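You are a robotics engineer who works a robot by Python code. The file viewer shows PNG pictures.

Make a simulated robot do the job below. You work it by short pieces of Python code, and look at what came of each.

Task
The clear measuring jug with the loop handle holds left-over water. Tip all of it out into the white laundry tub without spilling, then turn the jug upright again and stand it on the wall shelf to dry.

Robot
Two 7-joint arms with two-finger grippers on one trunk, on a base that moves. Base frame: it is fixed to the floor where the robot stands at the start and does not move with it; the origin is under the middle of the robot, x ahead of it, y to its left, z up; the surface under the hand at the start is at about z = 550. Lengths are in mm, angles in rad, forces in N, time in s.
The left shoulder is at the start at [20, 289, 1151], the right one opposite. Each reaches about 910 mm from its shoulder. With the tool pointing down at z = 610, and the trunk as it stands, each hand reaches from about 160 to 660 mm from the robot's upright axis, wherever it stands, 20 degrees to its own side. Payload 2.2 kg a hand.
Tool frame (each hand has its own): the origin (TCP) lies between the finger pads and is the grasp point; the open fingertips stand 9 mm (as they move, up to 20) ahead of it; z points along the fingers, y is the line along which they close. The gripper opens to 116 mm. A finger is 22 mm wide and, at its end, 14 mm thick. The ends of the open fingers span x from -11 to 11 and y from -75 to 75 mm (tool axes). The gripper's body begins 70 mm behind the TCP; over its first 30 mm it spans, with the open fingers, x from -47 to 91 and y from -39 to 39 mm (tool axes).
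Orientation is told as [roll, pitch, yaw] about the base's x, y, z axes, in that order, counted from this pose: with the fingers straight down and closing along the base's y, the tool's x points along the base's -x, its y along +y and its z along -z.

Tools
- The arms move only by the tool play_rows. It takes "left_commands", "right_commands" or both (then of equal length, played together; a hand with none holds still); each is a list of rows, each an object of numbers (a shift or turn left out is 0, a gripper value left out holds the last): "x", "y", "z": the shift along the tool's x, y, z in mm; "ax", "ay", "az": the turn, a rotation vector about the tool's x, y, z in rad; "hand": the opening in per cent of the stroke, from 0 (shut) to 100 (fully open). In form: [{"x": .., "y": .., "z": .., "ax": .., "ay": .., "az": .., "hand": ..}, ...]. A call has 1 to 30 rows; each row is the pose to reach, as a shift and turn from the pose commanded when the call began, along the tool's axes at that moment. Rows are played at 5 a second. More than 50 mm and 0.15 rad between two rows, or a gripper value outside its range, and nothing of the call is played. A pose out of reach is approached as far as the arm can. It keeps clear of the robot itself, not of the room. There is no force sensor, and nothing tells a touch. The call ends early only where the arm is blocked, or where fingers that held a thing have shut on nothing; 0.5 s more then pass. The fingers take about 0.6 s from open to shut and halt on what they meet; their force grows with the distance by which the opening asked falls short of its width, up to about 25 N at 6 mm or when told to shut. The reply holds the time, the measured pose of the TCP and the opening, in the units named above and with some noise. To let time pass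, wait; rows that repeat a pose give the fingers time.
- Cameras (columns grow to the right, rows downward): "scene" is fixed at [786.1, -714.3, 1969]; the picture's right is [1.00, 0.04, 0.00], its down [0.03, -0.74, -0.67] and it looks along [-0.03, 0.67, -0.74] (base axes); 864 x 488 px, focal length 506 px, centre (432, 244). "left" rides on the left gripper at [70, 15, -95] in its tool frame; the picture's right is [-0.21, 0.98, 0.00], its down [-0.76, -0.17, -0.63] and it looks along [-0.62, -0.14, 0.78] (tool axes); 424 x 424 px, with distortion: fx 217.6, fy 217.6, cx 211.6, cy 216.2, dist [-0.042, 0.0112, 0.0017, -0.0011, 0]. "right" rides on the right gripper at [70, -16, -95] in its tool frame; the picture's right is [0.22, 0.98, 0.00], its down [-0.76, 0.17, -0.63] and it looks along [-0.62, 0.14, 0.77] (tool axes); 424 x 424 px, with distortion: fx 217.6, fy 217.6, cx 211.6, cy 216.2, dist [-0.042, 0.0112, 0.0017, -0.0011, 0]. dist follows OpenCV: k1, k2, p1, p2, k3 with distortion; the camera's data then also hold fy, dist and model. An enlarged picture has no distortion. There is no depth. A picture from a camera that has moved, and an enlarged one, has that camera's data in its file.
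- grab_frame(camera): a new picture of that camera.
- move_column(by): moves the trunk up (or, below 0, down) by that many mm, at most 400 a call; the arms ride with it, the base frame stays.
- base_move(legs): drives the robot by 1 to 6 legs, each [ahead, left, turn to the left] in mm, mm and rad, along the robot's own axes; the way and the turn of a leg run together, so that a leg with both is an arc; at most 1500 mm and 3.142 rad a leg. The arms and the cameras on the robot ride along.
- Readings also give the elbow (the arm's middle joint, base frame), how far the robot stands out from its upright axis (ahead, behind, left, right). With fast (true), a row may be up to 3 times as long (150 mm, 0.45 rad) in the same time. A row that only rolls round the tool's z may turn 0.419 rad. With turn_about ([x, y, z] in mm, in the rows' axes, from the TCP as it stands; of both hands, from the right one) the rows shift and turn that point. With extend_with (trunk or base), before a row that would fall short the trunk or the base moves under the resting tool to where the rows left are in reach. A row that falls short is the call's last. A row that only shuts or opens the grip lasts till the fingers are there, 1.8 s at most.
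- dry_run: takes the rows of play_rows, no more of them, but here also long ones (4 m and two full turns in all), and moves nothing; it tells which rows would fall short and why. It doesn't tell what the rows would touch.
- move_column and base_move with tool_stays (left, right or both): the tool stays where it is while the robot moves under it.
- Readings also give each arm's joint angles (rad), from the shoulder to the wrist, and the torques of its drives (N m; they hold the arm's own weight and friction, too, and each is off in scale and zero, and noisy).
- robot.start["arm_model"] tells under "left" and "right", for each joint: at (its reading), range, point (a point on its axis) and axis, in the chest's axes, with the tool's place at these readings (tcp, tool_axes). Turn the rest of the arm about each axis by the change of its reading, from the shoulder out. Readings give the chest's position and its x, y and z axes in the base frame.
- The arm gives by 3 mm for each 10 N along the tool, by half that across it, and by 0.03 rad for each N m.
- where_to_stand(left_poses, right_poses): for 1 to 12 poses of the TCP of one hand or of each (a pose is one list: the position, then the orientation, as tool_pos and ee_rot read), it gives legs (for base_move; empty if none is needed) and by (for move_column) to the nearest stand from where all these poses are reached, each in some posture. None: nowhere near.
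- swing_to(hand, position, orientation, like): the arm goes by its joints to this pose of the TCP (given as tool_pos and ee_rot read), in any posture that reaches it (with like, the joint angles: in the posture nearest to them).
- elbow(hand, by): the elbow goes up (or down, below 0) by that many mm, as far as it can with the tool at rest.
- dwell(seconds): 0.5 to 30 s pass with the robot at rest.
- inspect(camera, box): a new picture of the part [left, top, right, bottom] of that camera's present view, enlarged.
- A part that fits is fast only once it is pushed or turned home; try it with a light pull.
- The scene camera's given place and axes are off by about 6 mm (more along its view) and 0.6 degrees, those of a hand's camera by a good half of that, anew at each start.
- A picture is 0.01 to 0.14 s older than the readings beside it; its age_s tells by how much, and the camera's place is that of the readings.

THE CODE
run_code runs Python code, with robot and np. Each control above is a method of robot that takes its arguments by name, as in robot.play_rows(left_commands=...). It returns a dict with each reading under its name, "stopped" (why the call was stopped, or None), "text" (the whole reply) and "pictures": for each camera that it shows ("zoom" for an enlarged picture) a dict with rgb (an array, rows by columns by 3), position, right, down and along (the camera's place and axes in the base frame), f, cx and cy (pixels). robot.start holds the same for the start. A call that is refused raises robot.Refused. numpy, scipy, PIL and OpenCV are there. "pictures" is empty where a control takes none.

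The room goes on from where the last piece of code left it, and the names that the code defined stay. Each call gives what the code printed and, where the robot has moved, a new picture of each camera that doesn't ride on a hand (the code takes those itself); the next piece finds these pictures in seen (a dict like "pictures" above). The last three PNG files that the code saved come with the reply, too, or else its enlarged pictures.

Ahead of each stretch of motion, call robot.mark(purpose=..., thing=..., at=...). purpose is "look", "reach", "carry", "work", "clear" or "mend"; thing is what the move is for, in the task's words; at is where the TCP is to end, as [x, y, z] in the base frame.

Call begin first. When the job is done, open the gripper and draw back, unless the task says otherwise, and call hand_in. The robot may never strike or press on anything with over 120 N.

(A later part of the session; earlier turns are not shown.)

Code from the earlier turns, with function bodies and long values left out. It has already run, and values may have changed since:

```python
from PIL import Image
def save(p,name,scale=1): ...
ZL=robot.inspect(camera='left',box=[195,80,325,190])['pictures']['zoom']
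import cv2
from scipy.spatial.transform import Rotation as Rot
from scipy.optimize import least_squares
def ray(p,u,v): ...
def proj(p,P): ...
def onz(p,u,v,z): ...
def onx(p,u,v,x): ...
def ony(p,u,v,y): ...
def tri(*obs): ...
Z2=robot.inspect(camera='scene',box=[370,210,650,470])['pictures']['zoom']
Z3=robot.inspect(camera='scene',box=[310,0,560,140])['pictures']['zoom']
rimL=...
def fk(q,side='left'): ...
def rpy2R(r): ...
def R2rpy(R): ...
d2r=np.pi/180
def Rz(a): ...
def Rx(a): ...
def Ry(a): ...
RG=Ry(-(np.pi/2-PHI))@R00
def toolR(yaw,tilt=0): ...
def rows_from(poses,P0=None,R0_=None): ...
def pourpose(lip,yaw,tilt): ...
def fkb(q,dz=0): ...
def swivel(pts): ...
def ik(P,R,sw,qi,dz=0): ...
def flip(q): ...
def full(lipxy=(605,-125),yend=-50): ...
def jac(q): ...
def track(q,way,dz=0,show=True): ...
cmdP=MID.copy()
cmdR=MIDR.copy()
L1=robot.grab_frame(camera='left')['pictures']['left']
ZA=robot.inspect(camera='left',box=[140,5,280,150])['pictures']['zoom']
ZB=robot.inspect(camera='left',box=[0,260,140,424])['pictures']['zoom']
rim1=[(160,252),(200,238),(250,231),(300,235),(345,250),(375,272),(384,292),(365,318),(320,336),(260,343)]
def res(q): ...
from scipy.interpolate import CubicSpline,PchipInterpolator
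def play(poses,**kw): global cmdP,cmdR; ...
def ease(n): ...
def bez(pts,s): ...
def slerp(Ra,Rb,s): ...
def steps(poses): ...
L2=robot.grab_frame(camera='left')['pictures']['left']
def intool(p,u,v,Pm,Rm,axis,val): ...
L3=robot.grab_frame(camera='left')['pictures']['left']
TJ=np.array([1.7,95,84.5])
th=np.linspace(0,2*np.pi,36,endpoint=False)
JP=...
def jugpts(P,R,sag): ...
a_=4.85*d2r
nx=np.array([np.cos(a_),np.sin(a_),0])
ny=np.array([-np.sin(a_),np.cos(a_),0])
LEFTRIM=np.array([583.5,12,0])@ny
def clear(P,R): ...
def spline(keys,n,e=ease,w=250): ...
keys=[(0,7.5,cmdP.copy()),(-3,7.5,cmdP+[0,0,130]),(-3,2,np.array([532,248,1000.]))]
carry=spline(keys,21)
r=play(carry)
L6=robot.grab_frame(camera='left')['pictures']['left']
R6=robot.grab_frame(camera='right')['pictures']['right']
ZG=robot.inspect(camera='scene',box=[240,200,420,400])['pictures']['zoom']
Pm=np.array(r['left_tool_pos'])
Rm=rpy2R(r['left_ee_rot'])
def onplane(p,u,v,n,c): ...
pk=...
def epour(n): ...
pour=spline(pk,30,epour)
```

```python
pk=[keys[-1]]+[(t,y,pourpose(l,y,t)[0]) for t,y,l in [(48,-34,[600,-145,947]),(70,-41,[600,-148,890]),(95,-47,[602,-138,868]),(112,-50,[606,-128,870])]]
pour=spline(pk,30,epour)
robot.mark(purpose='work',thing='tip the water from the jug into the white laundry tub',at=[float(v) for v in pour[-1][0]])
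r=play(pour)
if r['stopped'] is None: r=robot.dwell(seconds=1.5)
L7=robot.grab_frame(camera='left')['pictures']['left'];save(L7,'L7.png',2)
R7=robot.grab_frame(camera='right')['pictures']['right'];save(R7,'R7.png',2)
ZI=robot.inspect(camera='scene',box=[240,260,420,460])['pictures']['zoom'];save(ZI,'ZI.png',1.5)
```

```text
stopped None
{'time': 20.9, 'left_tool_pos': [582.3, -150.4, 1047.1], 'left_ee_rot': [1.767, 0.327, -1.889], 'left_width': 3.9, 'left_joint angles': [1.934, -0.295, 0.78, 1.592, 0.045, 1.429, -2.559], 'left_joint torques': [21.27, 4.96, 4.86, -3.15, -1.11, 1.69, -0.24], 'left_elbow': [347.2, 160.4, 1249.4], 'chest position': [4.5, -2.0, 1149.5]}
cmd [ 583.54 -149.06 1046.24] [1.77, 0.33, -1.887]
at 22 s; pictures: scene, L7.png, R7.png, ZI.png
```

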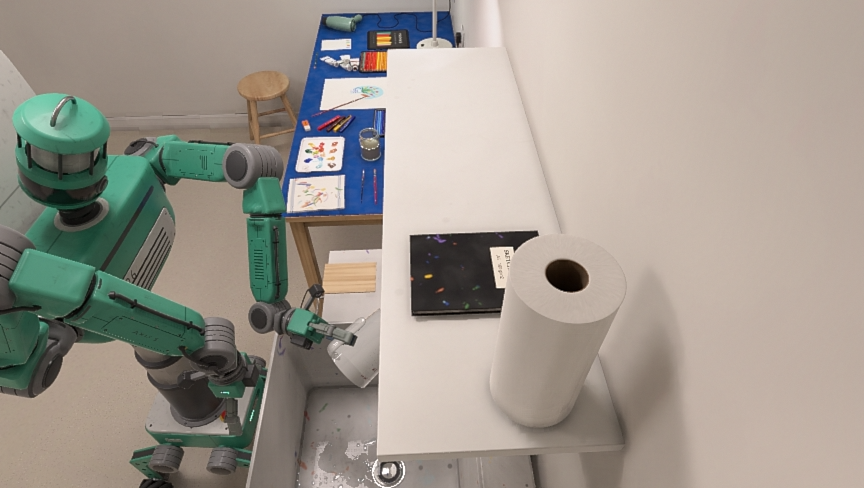

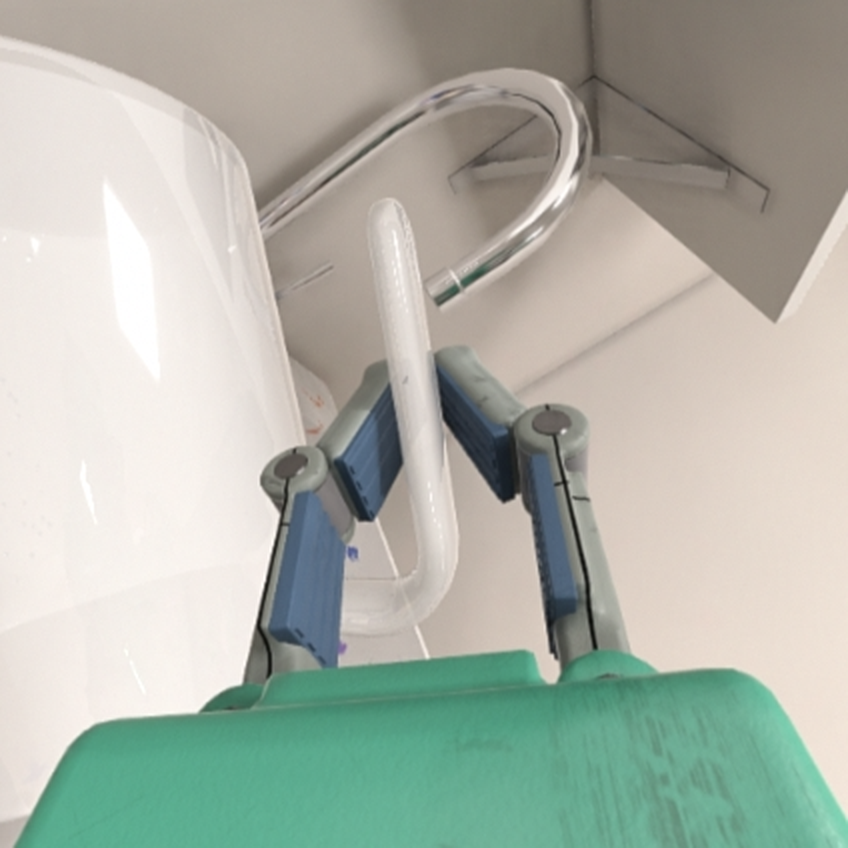

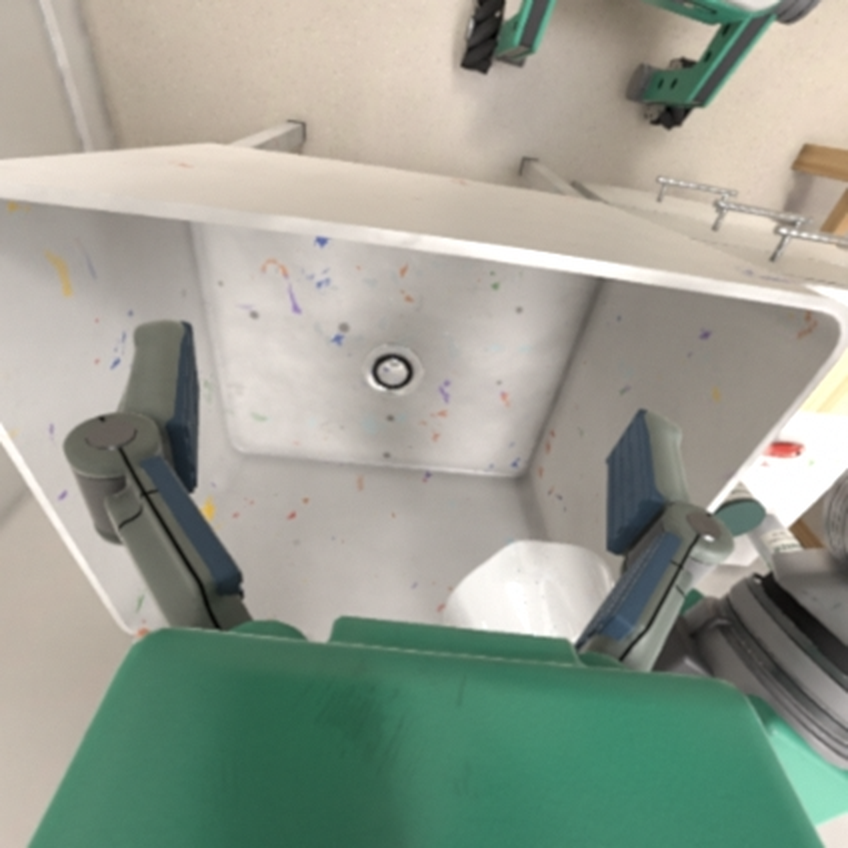

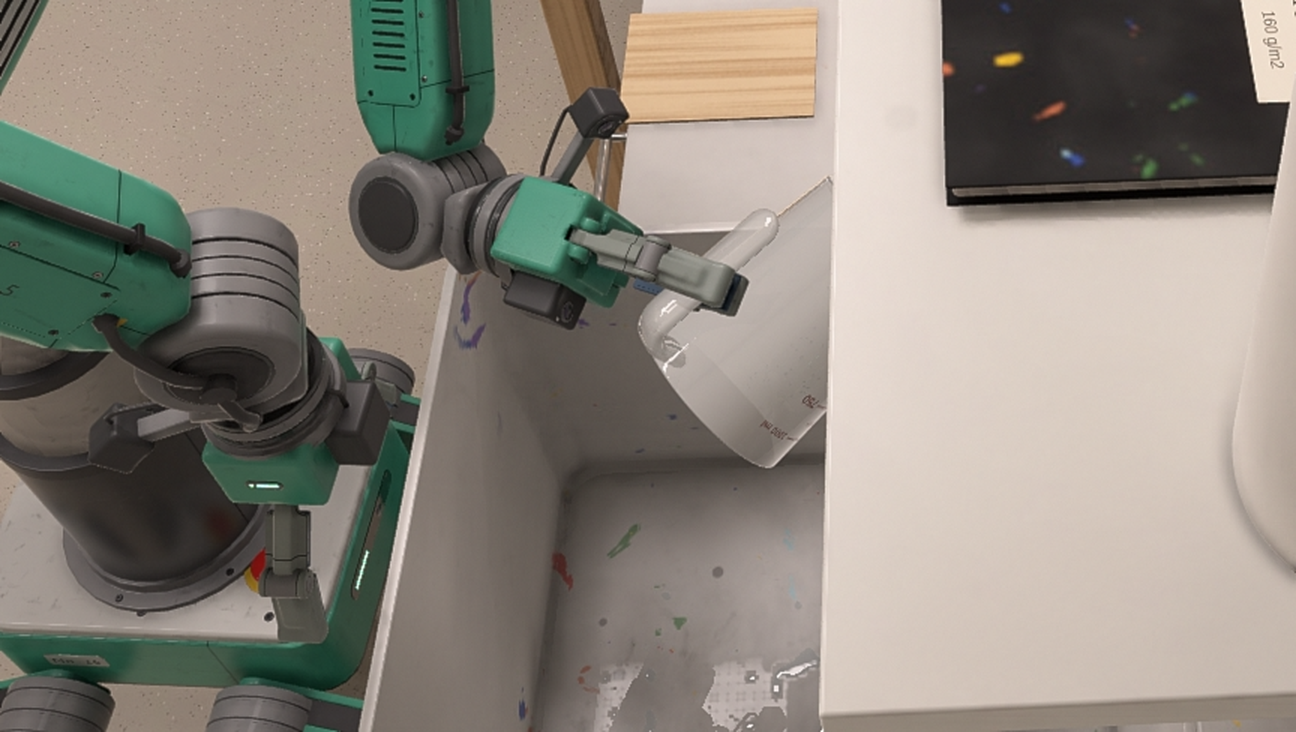

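```python
ZJ=robot.inspect(camera='left',box=[350,100,424,180])['pictures']['zoom'];save(ZJ,'ZJ.png',2)
ZK=robot.inspect(camera='scene',box=[350,425,420,485])['pictures']['zoom'];save(ZK,'ZK.png',1)
ZM=robot.inspect(camera='right',box=[200,210,330,330])['pictures']['zoom'];save(ZM,'ZM.png',2)
print(tri((L7,776/2,322/2),(Z2,369/2,944/2)))
```

```text
(array([ 713.85, -503.  , 1342.94]), [0.4, 0.4])
at 22 s; pictures: ZJ.png, ZK.png, ZM.png
```

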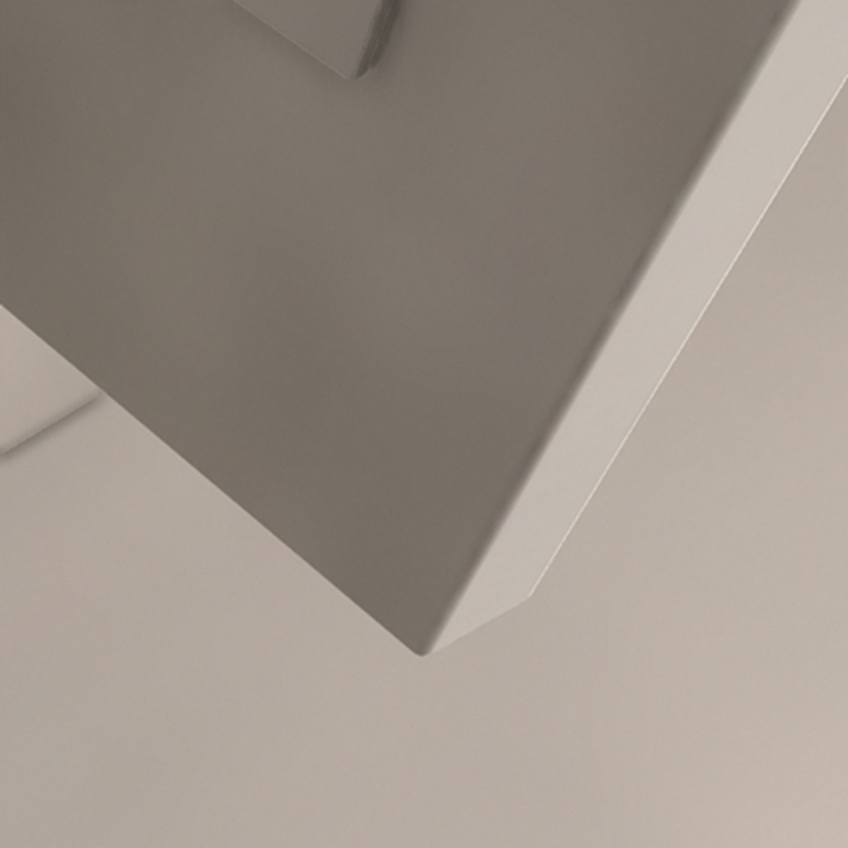

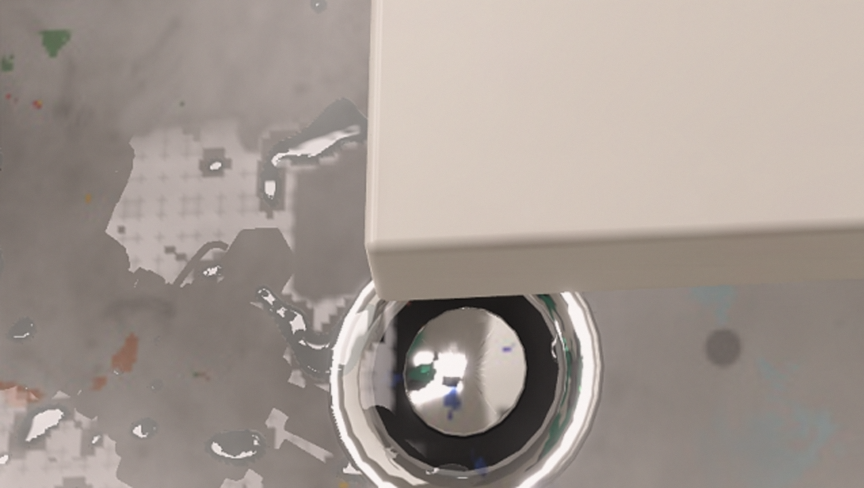

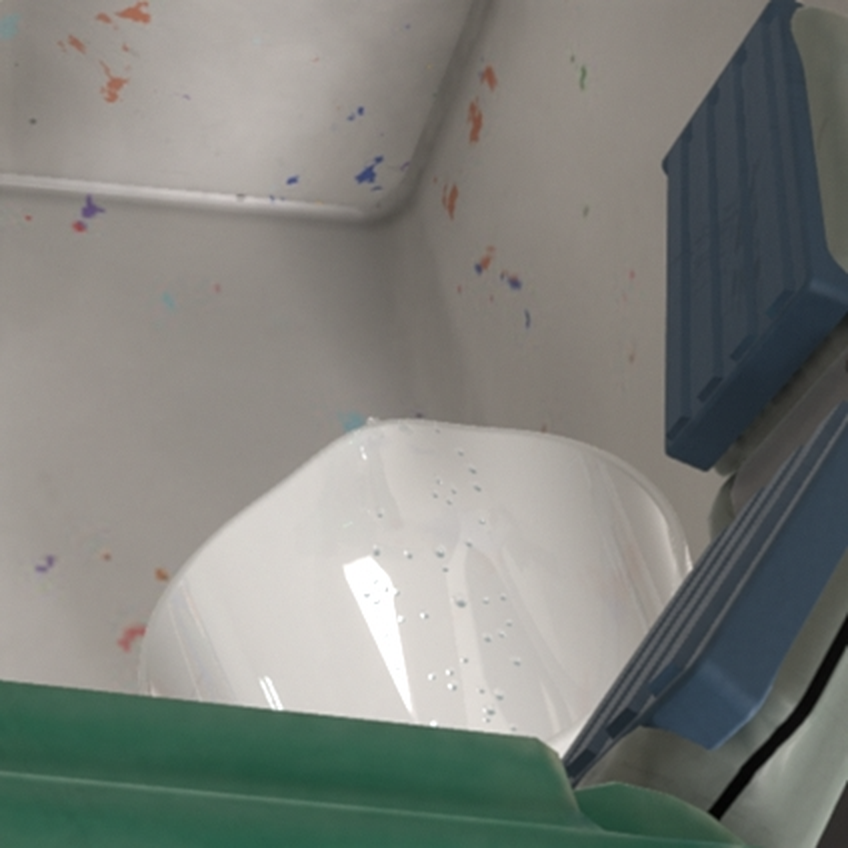

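```python
print('under',tri((ZJ,423/2,657/2),(ZK,381,300)));print('top',tri((ZJ,531/2,597/2),(ZK,366,247)))
print([onz(Z3,537/2,344/2,1365),onz(Z2,487/2,95/2,1380),onz(Z2,968/2,77/2,1380)])
bk=[pk[-1]]+[(t,y,pourpose(l,y,t)[0]) for t,y,l in [(75,-38,[575,-115,960]),(35,-15,[550,-60,1100])]]+[(0,10,np.array([510,215,1230.])),(-5,15,np.array([505,235,1300.]))]
back=spline(bk,21)
print(steps(back))
for P,R in back:
    X=jugpts(P,R,5);print(P.round(),clear(P,R),X[-1].round(),'max n',(X@nx).max().round(),'top',X[:,2].max().round())
qs=track(np.array(r['left_joint angles']),back[2::3])
print()
_=track(qs[-1],[([560,245,1500],toolR(15,-5)),([750,262,1485],toolR(15,-5)),([750,262,1450],toolR(15,-5)),([670,240,1495],toolR(15,-5))],dz=180)
print(robot.dry_run(left_commands=rows_from(back+[([560,245,1500-180],toolR(15,-5)),([750,262,1485-180],toolR(15,-5)),([750,262,1450-180],toolR(15,-5)),([670,240,1495-180],toolR(15,-5)),([560,230,1495-180],toolR(15,-5))]))['text'])
```

```text
under (array([ 713.61, -503.31, 1341.36]), [0.5, 0.5])
top (array([ 713.09, -502.84, 1361.83]), [0.4, 0.4])
[array([ 632.61,  471.68, 1365.  ]), array([ 729.83, -165.07, 1380.  ]), array([ 934.99, -146.85, 1380.  ])]
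[(11, 0.054), (15, 0.075), (19, 0.093), (21, 0.108), (23, 0.121), (24, 0.131), (26, 0.139), (28, 0.147), (31, 0.153), (33, 0.156), (33, 0.157), (31, 0.154), (31, 0.16), (33, 0.162), (32, 0.151), (28, 0.128), (22, 0.099), (19, 0.069), (25, 0.049), (24, 0.033), (18, 0.021)]
[ 589. -142. 1053.] [ 96. 106. 103.] [ 597. -133.  875.] max n 702.0 top 1046.0
[ 597. -133. 1062.] [ 94. 105. 103.] [ 595. -132.  883.] max n 704.0 top 1048.0
[ 605. -120. 1073.] [ 92. 103. 105.] [ 592. -131.  895.] max n 707.0 top 1051.0
[ 613. -105. 1085.] [ 92. 101. 107.] [ 587. -129.  910.] max n 709.0 top 1054.0
[ 621.  -88. 1098.] [ 93.  99. 109.] [ 582. -127.  928.] max n 709.0 top 1061.0
[ 625.  -68. 1111.] [ 96.  99. 111.] [ 576. -124.  949.] max n 705.0 top 1082.0
[ 626.  -45. 1123.] [100. 101. 113.] [ 567. -120.  971.] max n 699.0 top 1102.0
[ 624.  -18. 1133.] [107. 104. 116.] [ 559. -113.  995.] max n 689.0 top 1121.0
[ 619.   11. 1142.] [115. 110. 121.] [ 553. -104. 1021.] max n 677.0 top 1140.0
[ 612.   41. 1151.] [128. 120. 129.] [ 549.  -91. 1049.] max n 665.0 top 1158.0
[ 603.   71. 1160.] [144. 134. 140.] [ 548.  -78. 1078.] max n 652.0 top 1176.0
[ 594.   99. 1170.] [165. 151. 154.] [ 549.  -63. 1109.] max n 641.0 top 1195.0
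[ 580.  125. 1179.] [188. 171. 169.] [ 548.  -47. 1142.] max n 628.0 top 1213.0
[ 561.  150. 1188.] [213. 192. 185.] [ 544.  -27. 1174.] max n 612.0 top 1230.0
[ 541.  173. 1198.] [239. 216. 204.] [ 540.   -6. 1206.] max n 604.0 top 1246.0
[ 524.  192. 1208.] [266. 240. 225.] [ 537.   16. 1235.] max n 597.0 top 1262.0
[ 514.  207. 1221.] [292. 264. 246.] [ 537.   34. 1261.] max n 594.0 top 1278.0
[ 509.  218. 1236.] [315. 286. 267.] [ 540.   49. 1285.] max n 595.0 top 1295.0
[ 507.  226. 1259.] [344. 315. 294.] [ 542.   60. 1314.] max n 596.0 top 1319.0
[ 505.  232. 1282.] [371. 342. 319.] [ 545.   67. 1342.] max n 597.0 top 1343.0
[ 505.  235. 1300.] [390. 361. 338.] [ 547.   72. 1361.] max n 599.0 top 1361.0
[ 605. -120. 1073.] [ 1.96 -0.18  0.88  1.62  0.15  1.34 -2.51] 43 [ 355.  198. 1267.]
[ 625.  -68. 1111.] [ 2.01 -0.01  1.03  1.68  0.35  1.26 -2.45] 51 [ 357.  260. 1289.]
[ 619.   11. 1142.] [ 2.03  0.21  1.19  1.81  0.6   1.31 -2.34] 60 [ 350.  335. 1302.]
[ 594.   99. 1170.] [ 2.05  0.43  1.33  1.95  0.8   1.42 -2.12] 69 [ 329.  413. 1302.]
[ 541.  173. 1198.] [ 2.07  0.64  1.48  2.12  0.95  1.57 -1.79] 77 [ 295.  481. 1296.]
[ 509.  218. 1236.] [ 2.11  0.75  1.57  2.19  1.06  1.66 -1.59] 81 [ 267.  515. 1299.]
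[ 505.  235. 1300.] [ 2.19  0.75  1.64  2.08  1.16  1.71 -1.61] 83 [ 252.  515. 1320.]

[ 560.  245. 1500.] [ 2.17  0.72  1.62  1.89  1.11  1.62 -1.74] 85 [ 263.  504. 1499.]
[ 750.  262. 1485.] [ 2.01  0.47  1.56  1.2   1.02  1.27 -2.06] 86 [ 327.  425. 1476.]
[ 750.  262. 1450.] [ 1.97  0.5   1.54  1.27  0.98  1.25 -1.99] 86 [ 328.  436. 1461.]
[ 670.  240. 1495.] [ 2.08  0.57  1.57  1.52  1.03  1.44 -1.89] 85 [ 303.  458. 1490.]
every row is in reach
at 22 s; pictures: scene
```

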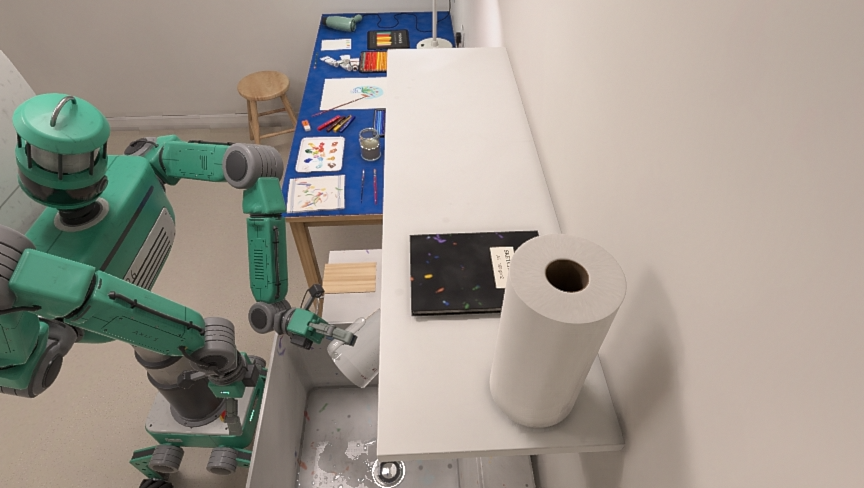

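```python
back=spline(bk,24)
print(max(s[1] for s in steps(back)))
robot.mark(purpose='carry',thing='empty measuring jug, upright to the wall shelf',at=[750.,262.,1447.])
r=play(back)
L8=robot.grab_frame(camera='left')['pictures']['left'];save(L8,'L8.png',2);r8=r
if r['stopped'] is None and r['left_width']>2:
    c0=r['chest position'][2]
    r=robot.move_column(by=185);print(r['text'])
    cmdP=cmdP+[0,0,185]
L9=robot.grab_frame(camera='left')['pictures']['left'];save(L9,'L9.png',2)
ZN=robot.inspect(camera='scene',box=[270,0,420,140])['pictures']['zoom'];save(ZN,'ZN.png',2)
```

```text
0.142
stopped None
{'time': 28.2, 'left_tool_pos': [505.0, 233.7, 1299.5], 'left_ee_rot': [-0.171, -1.042, 0.409], 'left_width': 3.3, 'left_joint angles': [2.218, 0.752, 1.63, 2.084, 1.175, 1.705, -1.607], 'left_joint torques': [16.85, -3.71, 7.18, -3.2, -1.52, -0.01, 0.02], 'left_elbow': [248.3, 516.7, 1323.5], 'chest position': [4.6, 0.6, 1149.7]}
cmd [ 505.  235. 1300.] [-0.173, -1.041, 0.412]
time: 31.0
left_tool_pos: [505.2, 235.2, 1484.1]
left_ee_rot: [-0.171, -1.042, 0.409]
left_width: 3.3
left_joint angles: [2.211, 0.756, 1.639, 2.089, 1.171, 1.71, -1.607]
left_joint torques: [17.07, -4.06, 7.45, -3.14, -1.36, 0.04, -0.07]
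left_elbow: [247.1, 515.2, 1509.0]
right_tool_pos: [390.5, -268.2, 1183.0]
right_ee_rot: [-0.003, 0.0, -0.001]
right_width: 114.5
right_joint angles: [2.756, 0.112, 0.127, 2.213, -0.281, -0.572, 0.314]
right_joint torques: [14.46, -0.33, 0.71, -3.59, 0.08, -0.54, -0.29]
right_elbow: [183.1, -324.1, 1658.5]
trunk travel left (down, up): [-479.0, 11.0]
robot x, y, heading: [-1.8, 1.1, 0.002]
stands out: [531.0, 275.0, 584.0, 381.0]
chest position: [4.5, 0.4, 1333.6]
chest axes: [[1.0, 0.0, -0.0037], [0.0, 1.0, -0.0007], [0.0037, 0.0007, 1.0]]
at 31 s; pictures: scene, L8.png, L9.png, ZN.png
```

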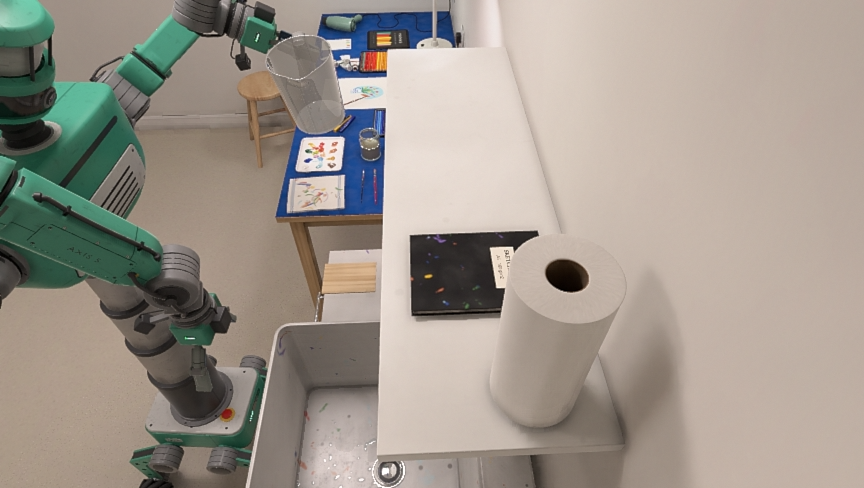

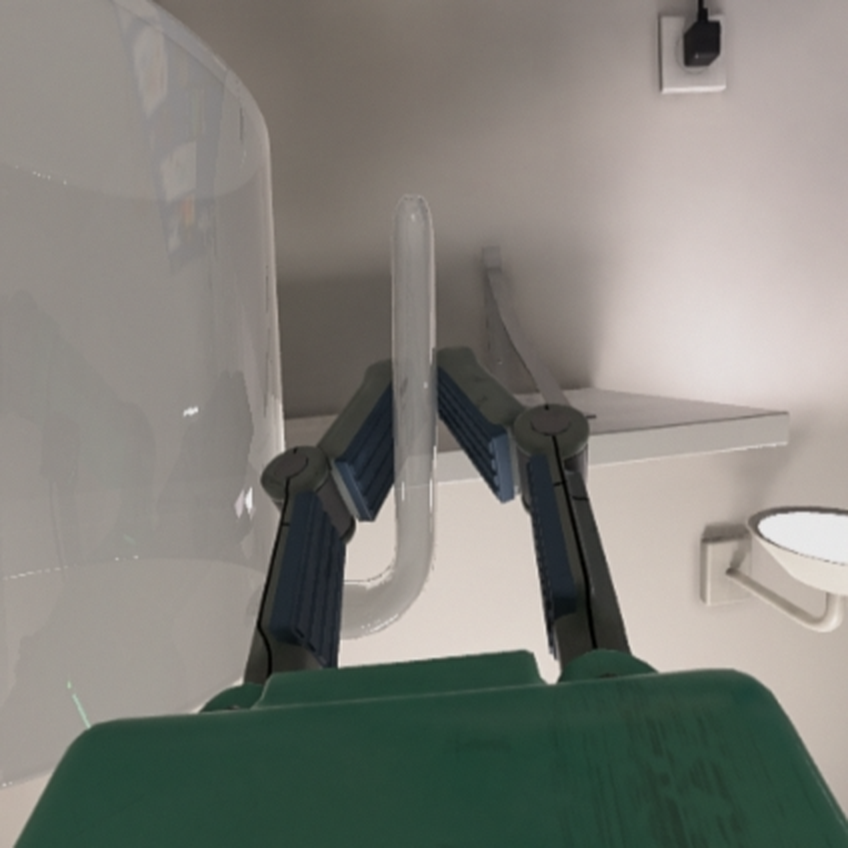

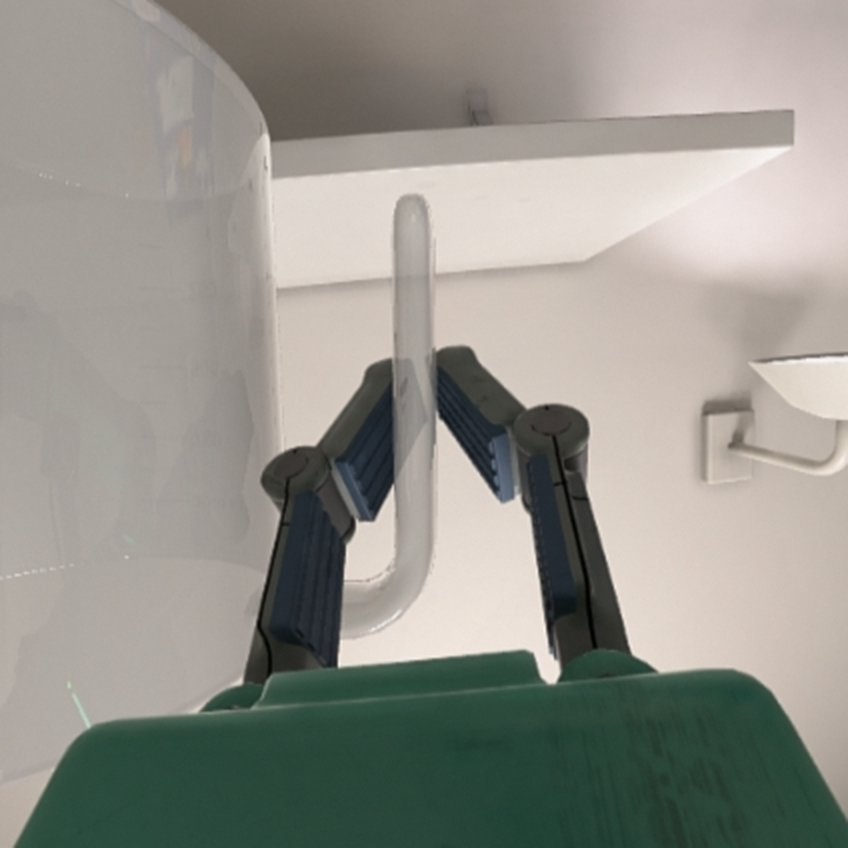

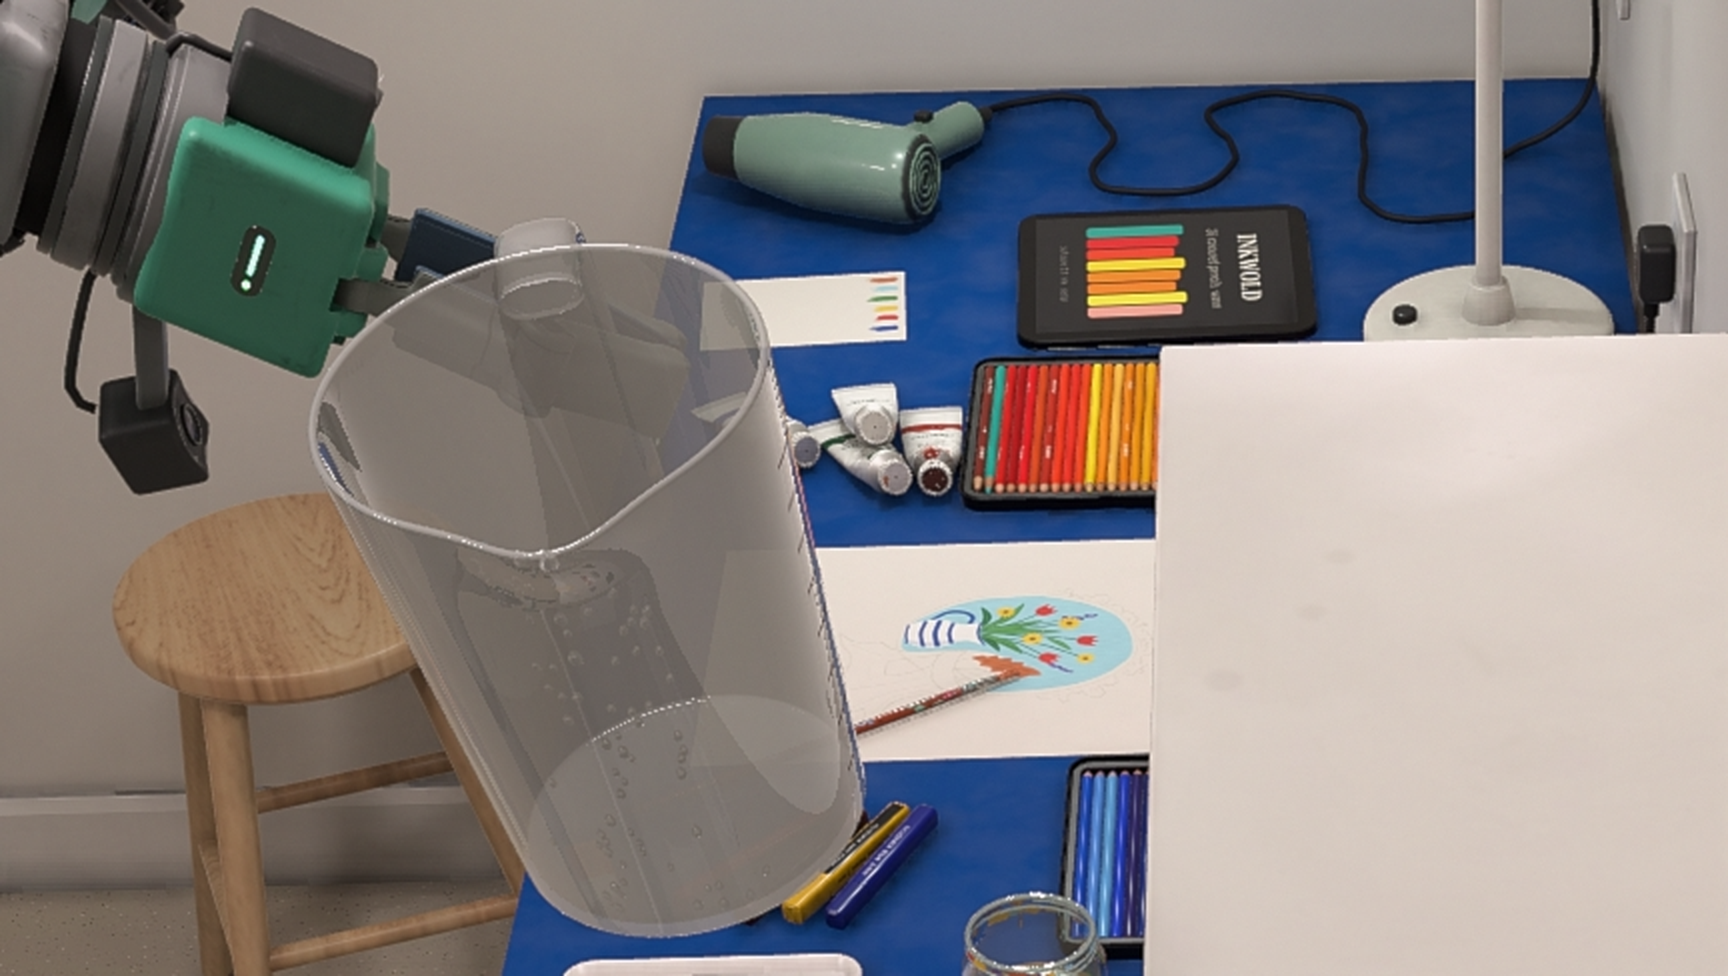

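```python
print('top corner',tri((L8,789/2,443/2),(L9,794/2,145/2)),tri((L8,789/2,443/2),(L9,794/2,145/2),(Z3,537/2,344/2)))
for p,u,v in [(L9,275,178),(L9,500,160),(L8,440,483),(L8,600,465)]: print(onplane(p,u/2,v/2,nx,669))
Pm=np.array(r['left_tool_pos']);Rm=rpy2R(r['left_ee_rot'])
tt=np.linspace(0,2*np.pi,720)
def circ(r_,z): return np.stack([r_*np.cos(tt),r_*np.sin(tt),np.full_like(tt,z)],1)
def raydist(p,u,v,X):
    o,d=ray(p,u/2,v/2);D=X-o;D=D-np.outer(D@d,d)
    if len(X)==1: return np.linalg.norm(D[0])
    A=D[:-1];B=D[1:]-A;t=np.clip(-(A*B).sum(1)/((B*B).sum(1)+1e-12),0,1)
    return np.linalg.norm(A+B*t[:,None],axis=1).min()
def resid(Rj,Oj,obs,g):
    H,rr,rb,sp,hy0,hy1,hz=g
    shapes=dict(rim=circ(rr,H),base=circ(rb,0.8),spout=np.array([[0,-sp,H]]),bar=np.array([[0,hy0,hz],[0,hy1,120]]),end=np.array([[0,hy0,hz]]),root=np.array([[0,58,H-12]]))
    return [raydist(p,u,v,shapes[k]@Rj.T+Oj) for k,p,pts in obs for u,v in pts]
def shifted(p,dv):
    q=dict(p);q['position']=np.array(p['position'])+dv;return q
# reference: jug standing on the cabinet
obs0=[('rim',ZL,rimL),('rim',L1,rim1),('base',L2,[(60,57),(130,66),(190,83),(240,108),(0,60)]),('base',L3,[(0,60),(60,73),(130,98),(190,133)]),('spout',ZL,[(86,590)]),('bar',L3,[(402,320),(452,530)]),('end',L3,[(380,222)]),('end',L2,[(394,186)]),('end',ZA,[(400,112)]),('bar',ZA,[(437,290),(470,455)])]
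def f0(x): return resid(Rz(x[2]),np.array([x[0],x[1],599.5]),obs0,x[3:])
s0=least_squares(f0,[529.5,181,0.13,146,60.6,50,72,94,96,32]);print(s0.x,np.round(s0.fun,1));gj=s0.x[3:]
rimN=[(309,440),(325,375),(375,320),(440,281),(520,253),(620,243),(700,257),(755,300),(771,350),(755,400),(715,450)]
baseN=[(550,908),(600,930),(660,937),(730,927),(790,900),(840,860)]
def obs1(dv):
    Z=shifted(ZN,dv)
    return [('rim',Z,rimN),('base',Z,baseN),('spout',Z,[(540,560)]),('root',Z,[(540,297)]),('base',L9,[(140,0),(200,48),(245,92)]),('bar',L9,[(414,300),(415,530)]),('end',L9,[(413,210)]),('rim',L9,[(0,783),(45,770),(215,693)])]
RJ0=Rm@RG.T
def pose1(x):
    Rj=Rot.from_rotvec(x[3:6]).as_matrix()@RJ0@Rx(12*d2r);return Rj,Pm-Rj@TJ+x[:3]
def f1(x):
    Rj,Oj=pose1(x);return np.r_[resid(Rj,Oj,obs1(x[6:9]),gj),x[6:9]/8,x[:3]/8]
s1=least_squares(f1,np.zeros(9)+1e-3,x_scale=[1,1,1,.01,.01,.01,1,1,1]);print(s1.x,np.round(s1.fun,1))
Rj,Oj=pose1(s1.x);print('axis',Rj[:,2].round(3).tolist(),'euler',Rot.from_matrix(Rj).as_euler('xyz',degrees=True),'base',Oj,'TCP in jug',Rj.T@(Pm-Oj))
```

```text
top corner (array([ 623.61,  491.94, 1360.32]), [1.0, 1.0]) (array([ 627.48,  494.22, 1358.13]), [3.0, 2.6, 4.8])
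[ 655.52  187.15 1356.65]
[ 644.63  315.52 1356.46]
[ 649.35  259.94 1360.87]
[ 640.53  363.84 1361.44]
[528.28 180.31   0.14 147.89  60.64  49.28  71.01  93.63  96.27  33.28] [0.7 0.1 0.3 0.1 0.2 0.  0.1 0.2 1.1 1.8 1.8 2.  0.3 1.6 0.  0.3 0.8 0.6 0.6 2.  1.4 0.9 0.7 0.6 0.4 0.1 0.1 0.4 0.9 0.4 0.2 0.3 0.6 1.6 0.8 0.1 1.1
 0.9 1.9 0.4 0.3]
[-2.53 -2.43 -3.42  0.02 -0.12 -0.06  2.27 -6.15  9.93] [ 0.9  0.6  0.4  0.4  0.1  0.2  0.8  0.4  0.5  0.1  0.3  1.   0.7  1.   0.6  0.5  0.6  1.8  1.3  0.5  1.1  0.4  0.5  0.3  1.4  0.   0.1  0.2  0.3
 -0.8  1.2 -0.3 -0.3 -0.4]
axis [-0.091, -0.14, 0.986] euler [ 6.78 -6.81 11.75] base [ 529.23  152.13 1386.02] TCP in jug [ 5.06 97.21 87.3 ]
at 31 s; pictures: none, as the robot has not moved
```

```python
def overlay(p,Rj,Oj,name,g=None):
    H,rr,rb,sp,hy0,hy1,hz=gj
    im=cv2.resize(p['rgb'],None,fx=2,fy=2,interpolation=cv2.INTER_CUBIC)
    for X in (circ(rr,H)[::8],circ(rb,0.8)[::8],np.linspace([0,hy0,hz],[0,hy1,120],20),np.array([[0,-sp,H],[0,58,H-12]])):
        W=X@Rj.T+Oj;W=W[(W-p['position'])@p['along']>20]
        for u,v in proj(p,W)*2: cv2.circle(im,(int(u),int(v)),2,(255,0,0),-1)
    for u,v in proj(p,np.linspace(Oj,Oj+[0,0,H],15))*2: cv2.circle(im,(int(u),int(v)),2,(0,160,0),-1)
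    for u,v in proj(p,np.linspace(Oj,Oj+H*Rj[:,2],15))*2: cv2.circle(im,(int(u),int(v)),2,(0,0,255),-1)
    Image.fromarray(im).save(name)
overlay(shifted(ZN,s1.x[6:9]),Rj,Oj,'o1.png');overlay(L9,Rj,Oj,'o2.png')
```

```text
at 31 s; pictures: o1.png, o2.png
```

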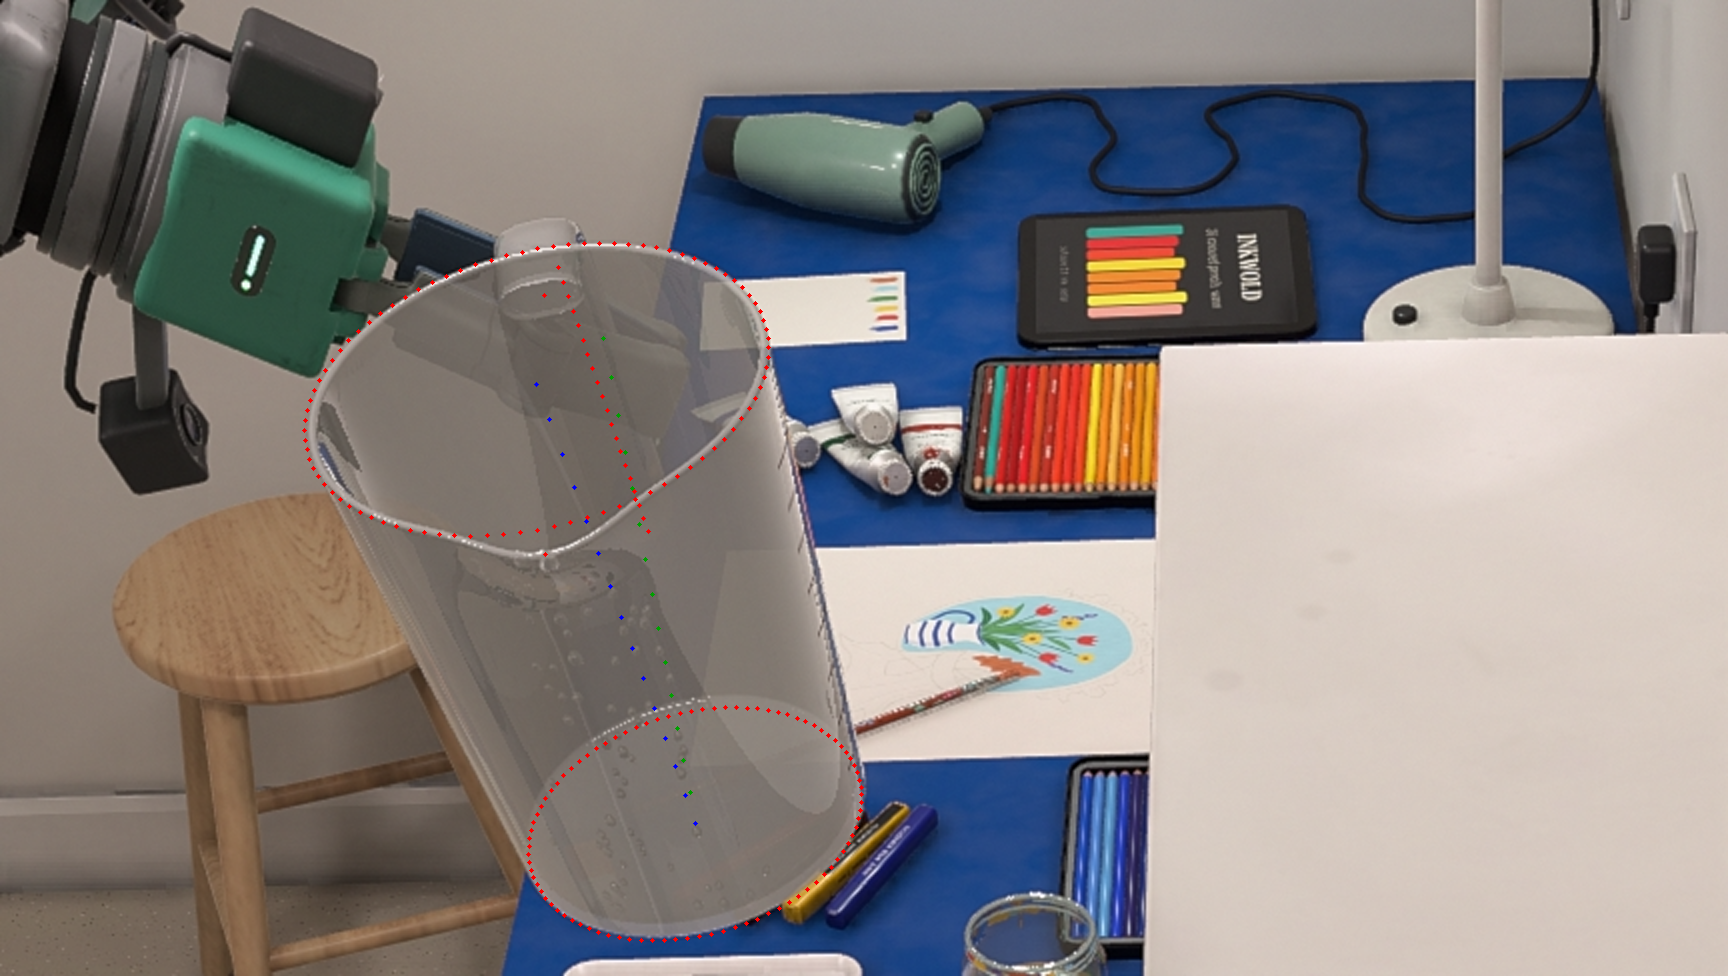

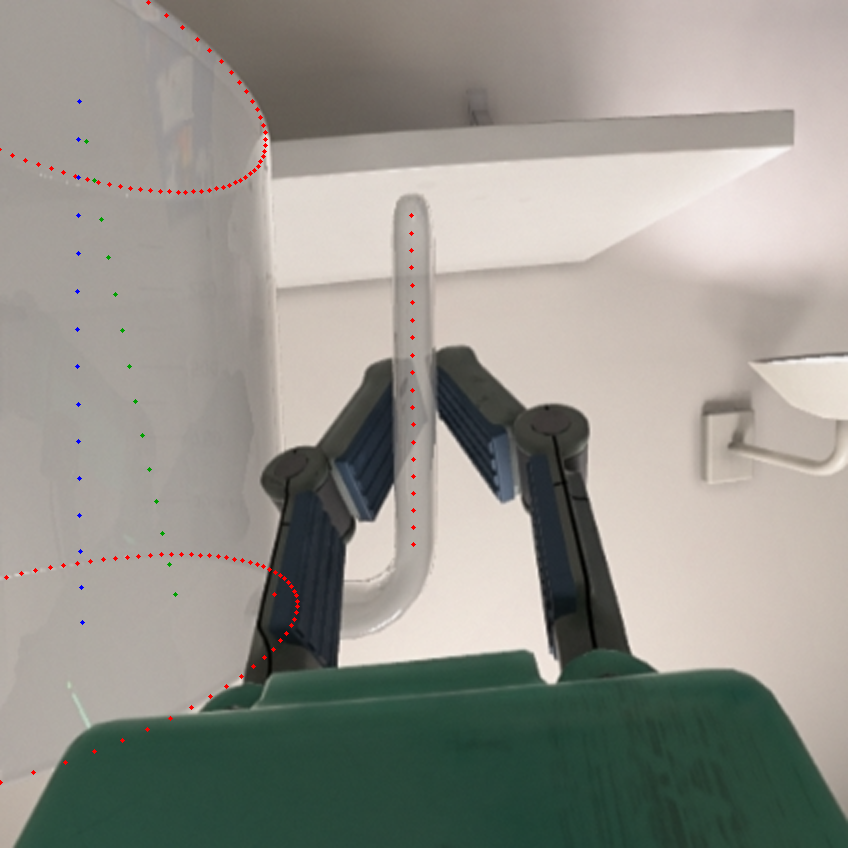

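```python
ax=np.cross(Rj[:,2],[0,0,1.]);Rc=Rot.from_rotvec(ax/np.linalg.norm(ax)*np.arcsin(np.linalg.norm(ax))).as_matrix()
HR=Rc@cmdR;HP=np.array([772,172,1371.])+Rc@(Pm-Oj)
print(HP,HR[:,2])
P0=cmdP.copy();Ra=cmdR.copy()
poses=[(bez([P0,P0+[90,10,10],HP+[-20,0,35],HP],s),slerp(Ra,HR,s*2.5)) for s in ease(12)]
print(steps(poses))
for P,R in poses:
    Rr=R@Rm.T;X=(circ(50,0)@Rj.T+Oj-Pm)@Rr.T+P;print(P.round(),'low',X[:,2].min().round(),'n',(X@nx).max().round(),'cam',(P+R@[91,15,-95]).round())
d=robot.dry_run(left_commands=rows_from(poses))['text'];print(d)
if d.startswith('every'):
    robot.mark(purpose='carry',thing='empty measuring jug, onto the wall shelf',at=[float(HP[0]),float(HP[1]),float(HP[2]-13)])
    r=play(poses)
    L10=robot.grab_frame(camera='left')['pictures']['left']
    ZO=robot.inspect(camera='scene',box=[370,10,520,160])['pictures']['zoom']
    P2=np.array(r['left_tool_pos']);R2=rpy2R(r['left_ee_rot']);Rr=R2@Rm.T
    Rj2=Rr@Rj;Oj2=P2+Rr@(Oj-Pm);print(Rj2[:,2],Oj2)
    overlay(shifted(ZO,s1.x[6:9]),Rj2,Oj2,'o1.png');overlay(L10,Rj2,Oj2,'o2.png')
```

```text
[ 756.48  268.1  1458.3 ] [ 0.8   0.11 -0.59]
[(12, 0.018), (19, 0.027), (25, 0.035), (30, 0.04), (33, 0.044), (34, 0.004), (31, 0.0), (27, 0.0), (21, 0.0), (14, 0.0), (9, 0.0), (5, 0.0)]
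[ 517.  236. 1486.] low 1382.0 n 600.0 cam [ 390.  215. 1455.]
[ 535.  239. 1488.] low 1386.0 n 618.0 cam [ 408.  216. 1459.]
[ 560.  242. 1489.] low 1392.0 n 641.0 cam [ 433.  219. 1464.]
[ 591.  246. 1490.] low 1397.0 n 669.0 cam [ 462.  222. 1468.]
[ 624.  251. 1490.] low 1402.0 n 700.0 cam [ 495.  226. 1472.]
[ 657.  255. 1489.] low 1401.0 n 734.0 cam [ 528.  231. 1471.]
[ 688.  260. 1485.] low 1398.0 n 765.0 cam [ 559.  235. 1468.]
[ 714.  263. 1481.] low 1393.0 n 791.0 cam [ 585.  239. 1463.]
[ 733.  266. 1475.] low 1387.0 n 810.0 cam [ 604.  241. 1457.]
[ 746.  267. 1468.] low 1381.0 n 823.0 cam [ 617.  243. 1451.]
[ 753.  268. 1463.] low 1375.0 n 831.0 cam [ 624.  243. 1445.]
[ 756.  268. 1458.] low 1371.0 n 834.0 cam [ 628.  243. 1441.]
every row is in reach
stopped None
{'time': 33.9, 'left_tool_pos': [756.6, 267.4, 1456.9], 'left_ee_rot': [-0.319, -0.893, 0.536], 'left_width': 3.3, 'left_joint angles': [1.977, 0.489, 1.59, 1.173, 1.129, 1.26, -2.037], 'left_joint torques': [25.75, -2.33, 8.04, -0.32, -0.79, -0.79, 0.02], 'left_elbow': [325.6, 432.4, 1470.1], 'chest position': [6.8, 0.7, 1334.9]}
cmd [ 756.48  268.1  1458.3 ] [-0.32, -0.895, 0.533]
[0. 0. 1.] [ 772.32  171.2  1369.74]
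at 34 s; pictures: scene, o1.png, o2.png
```

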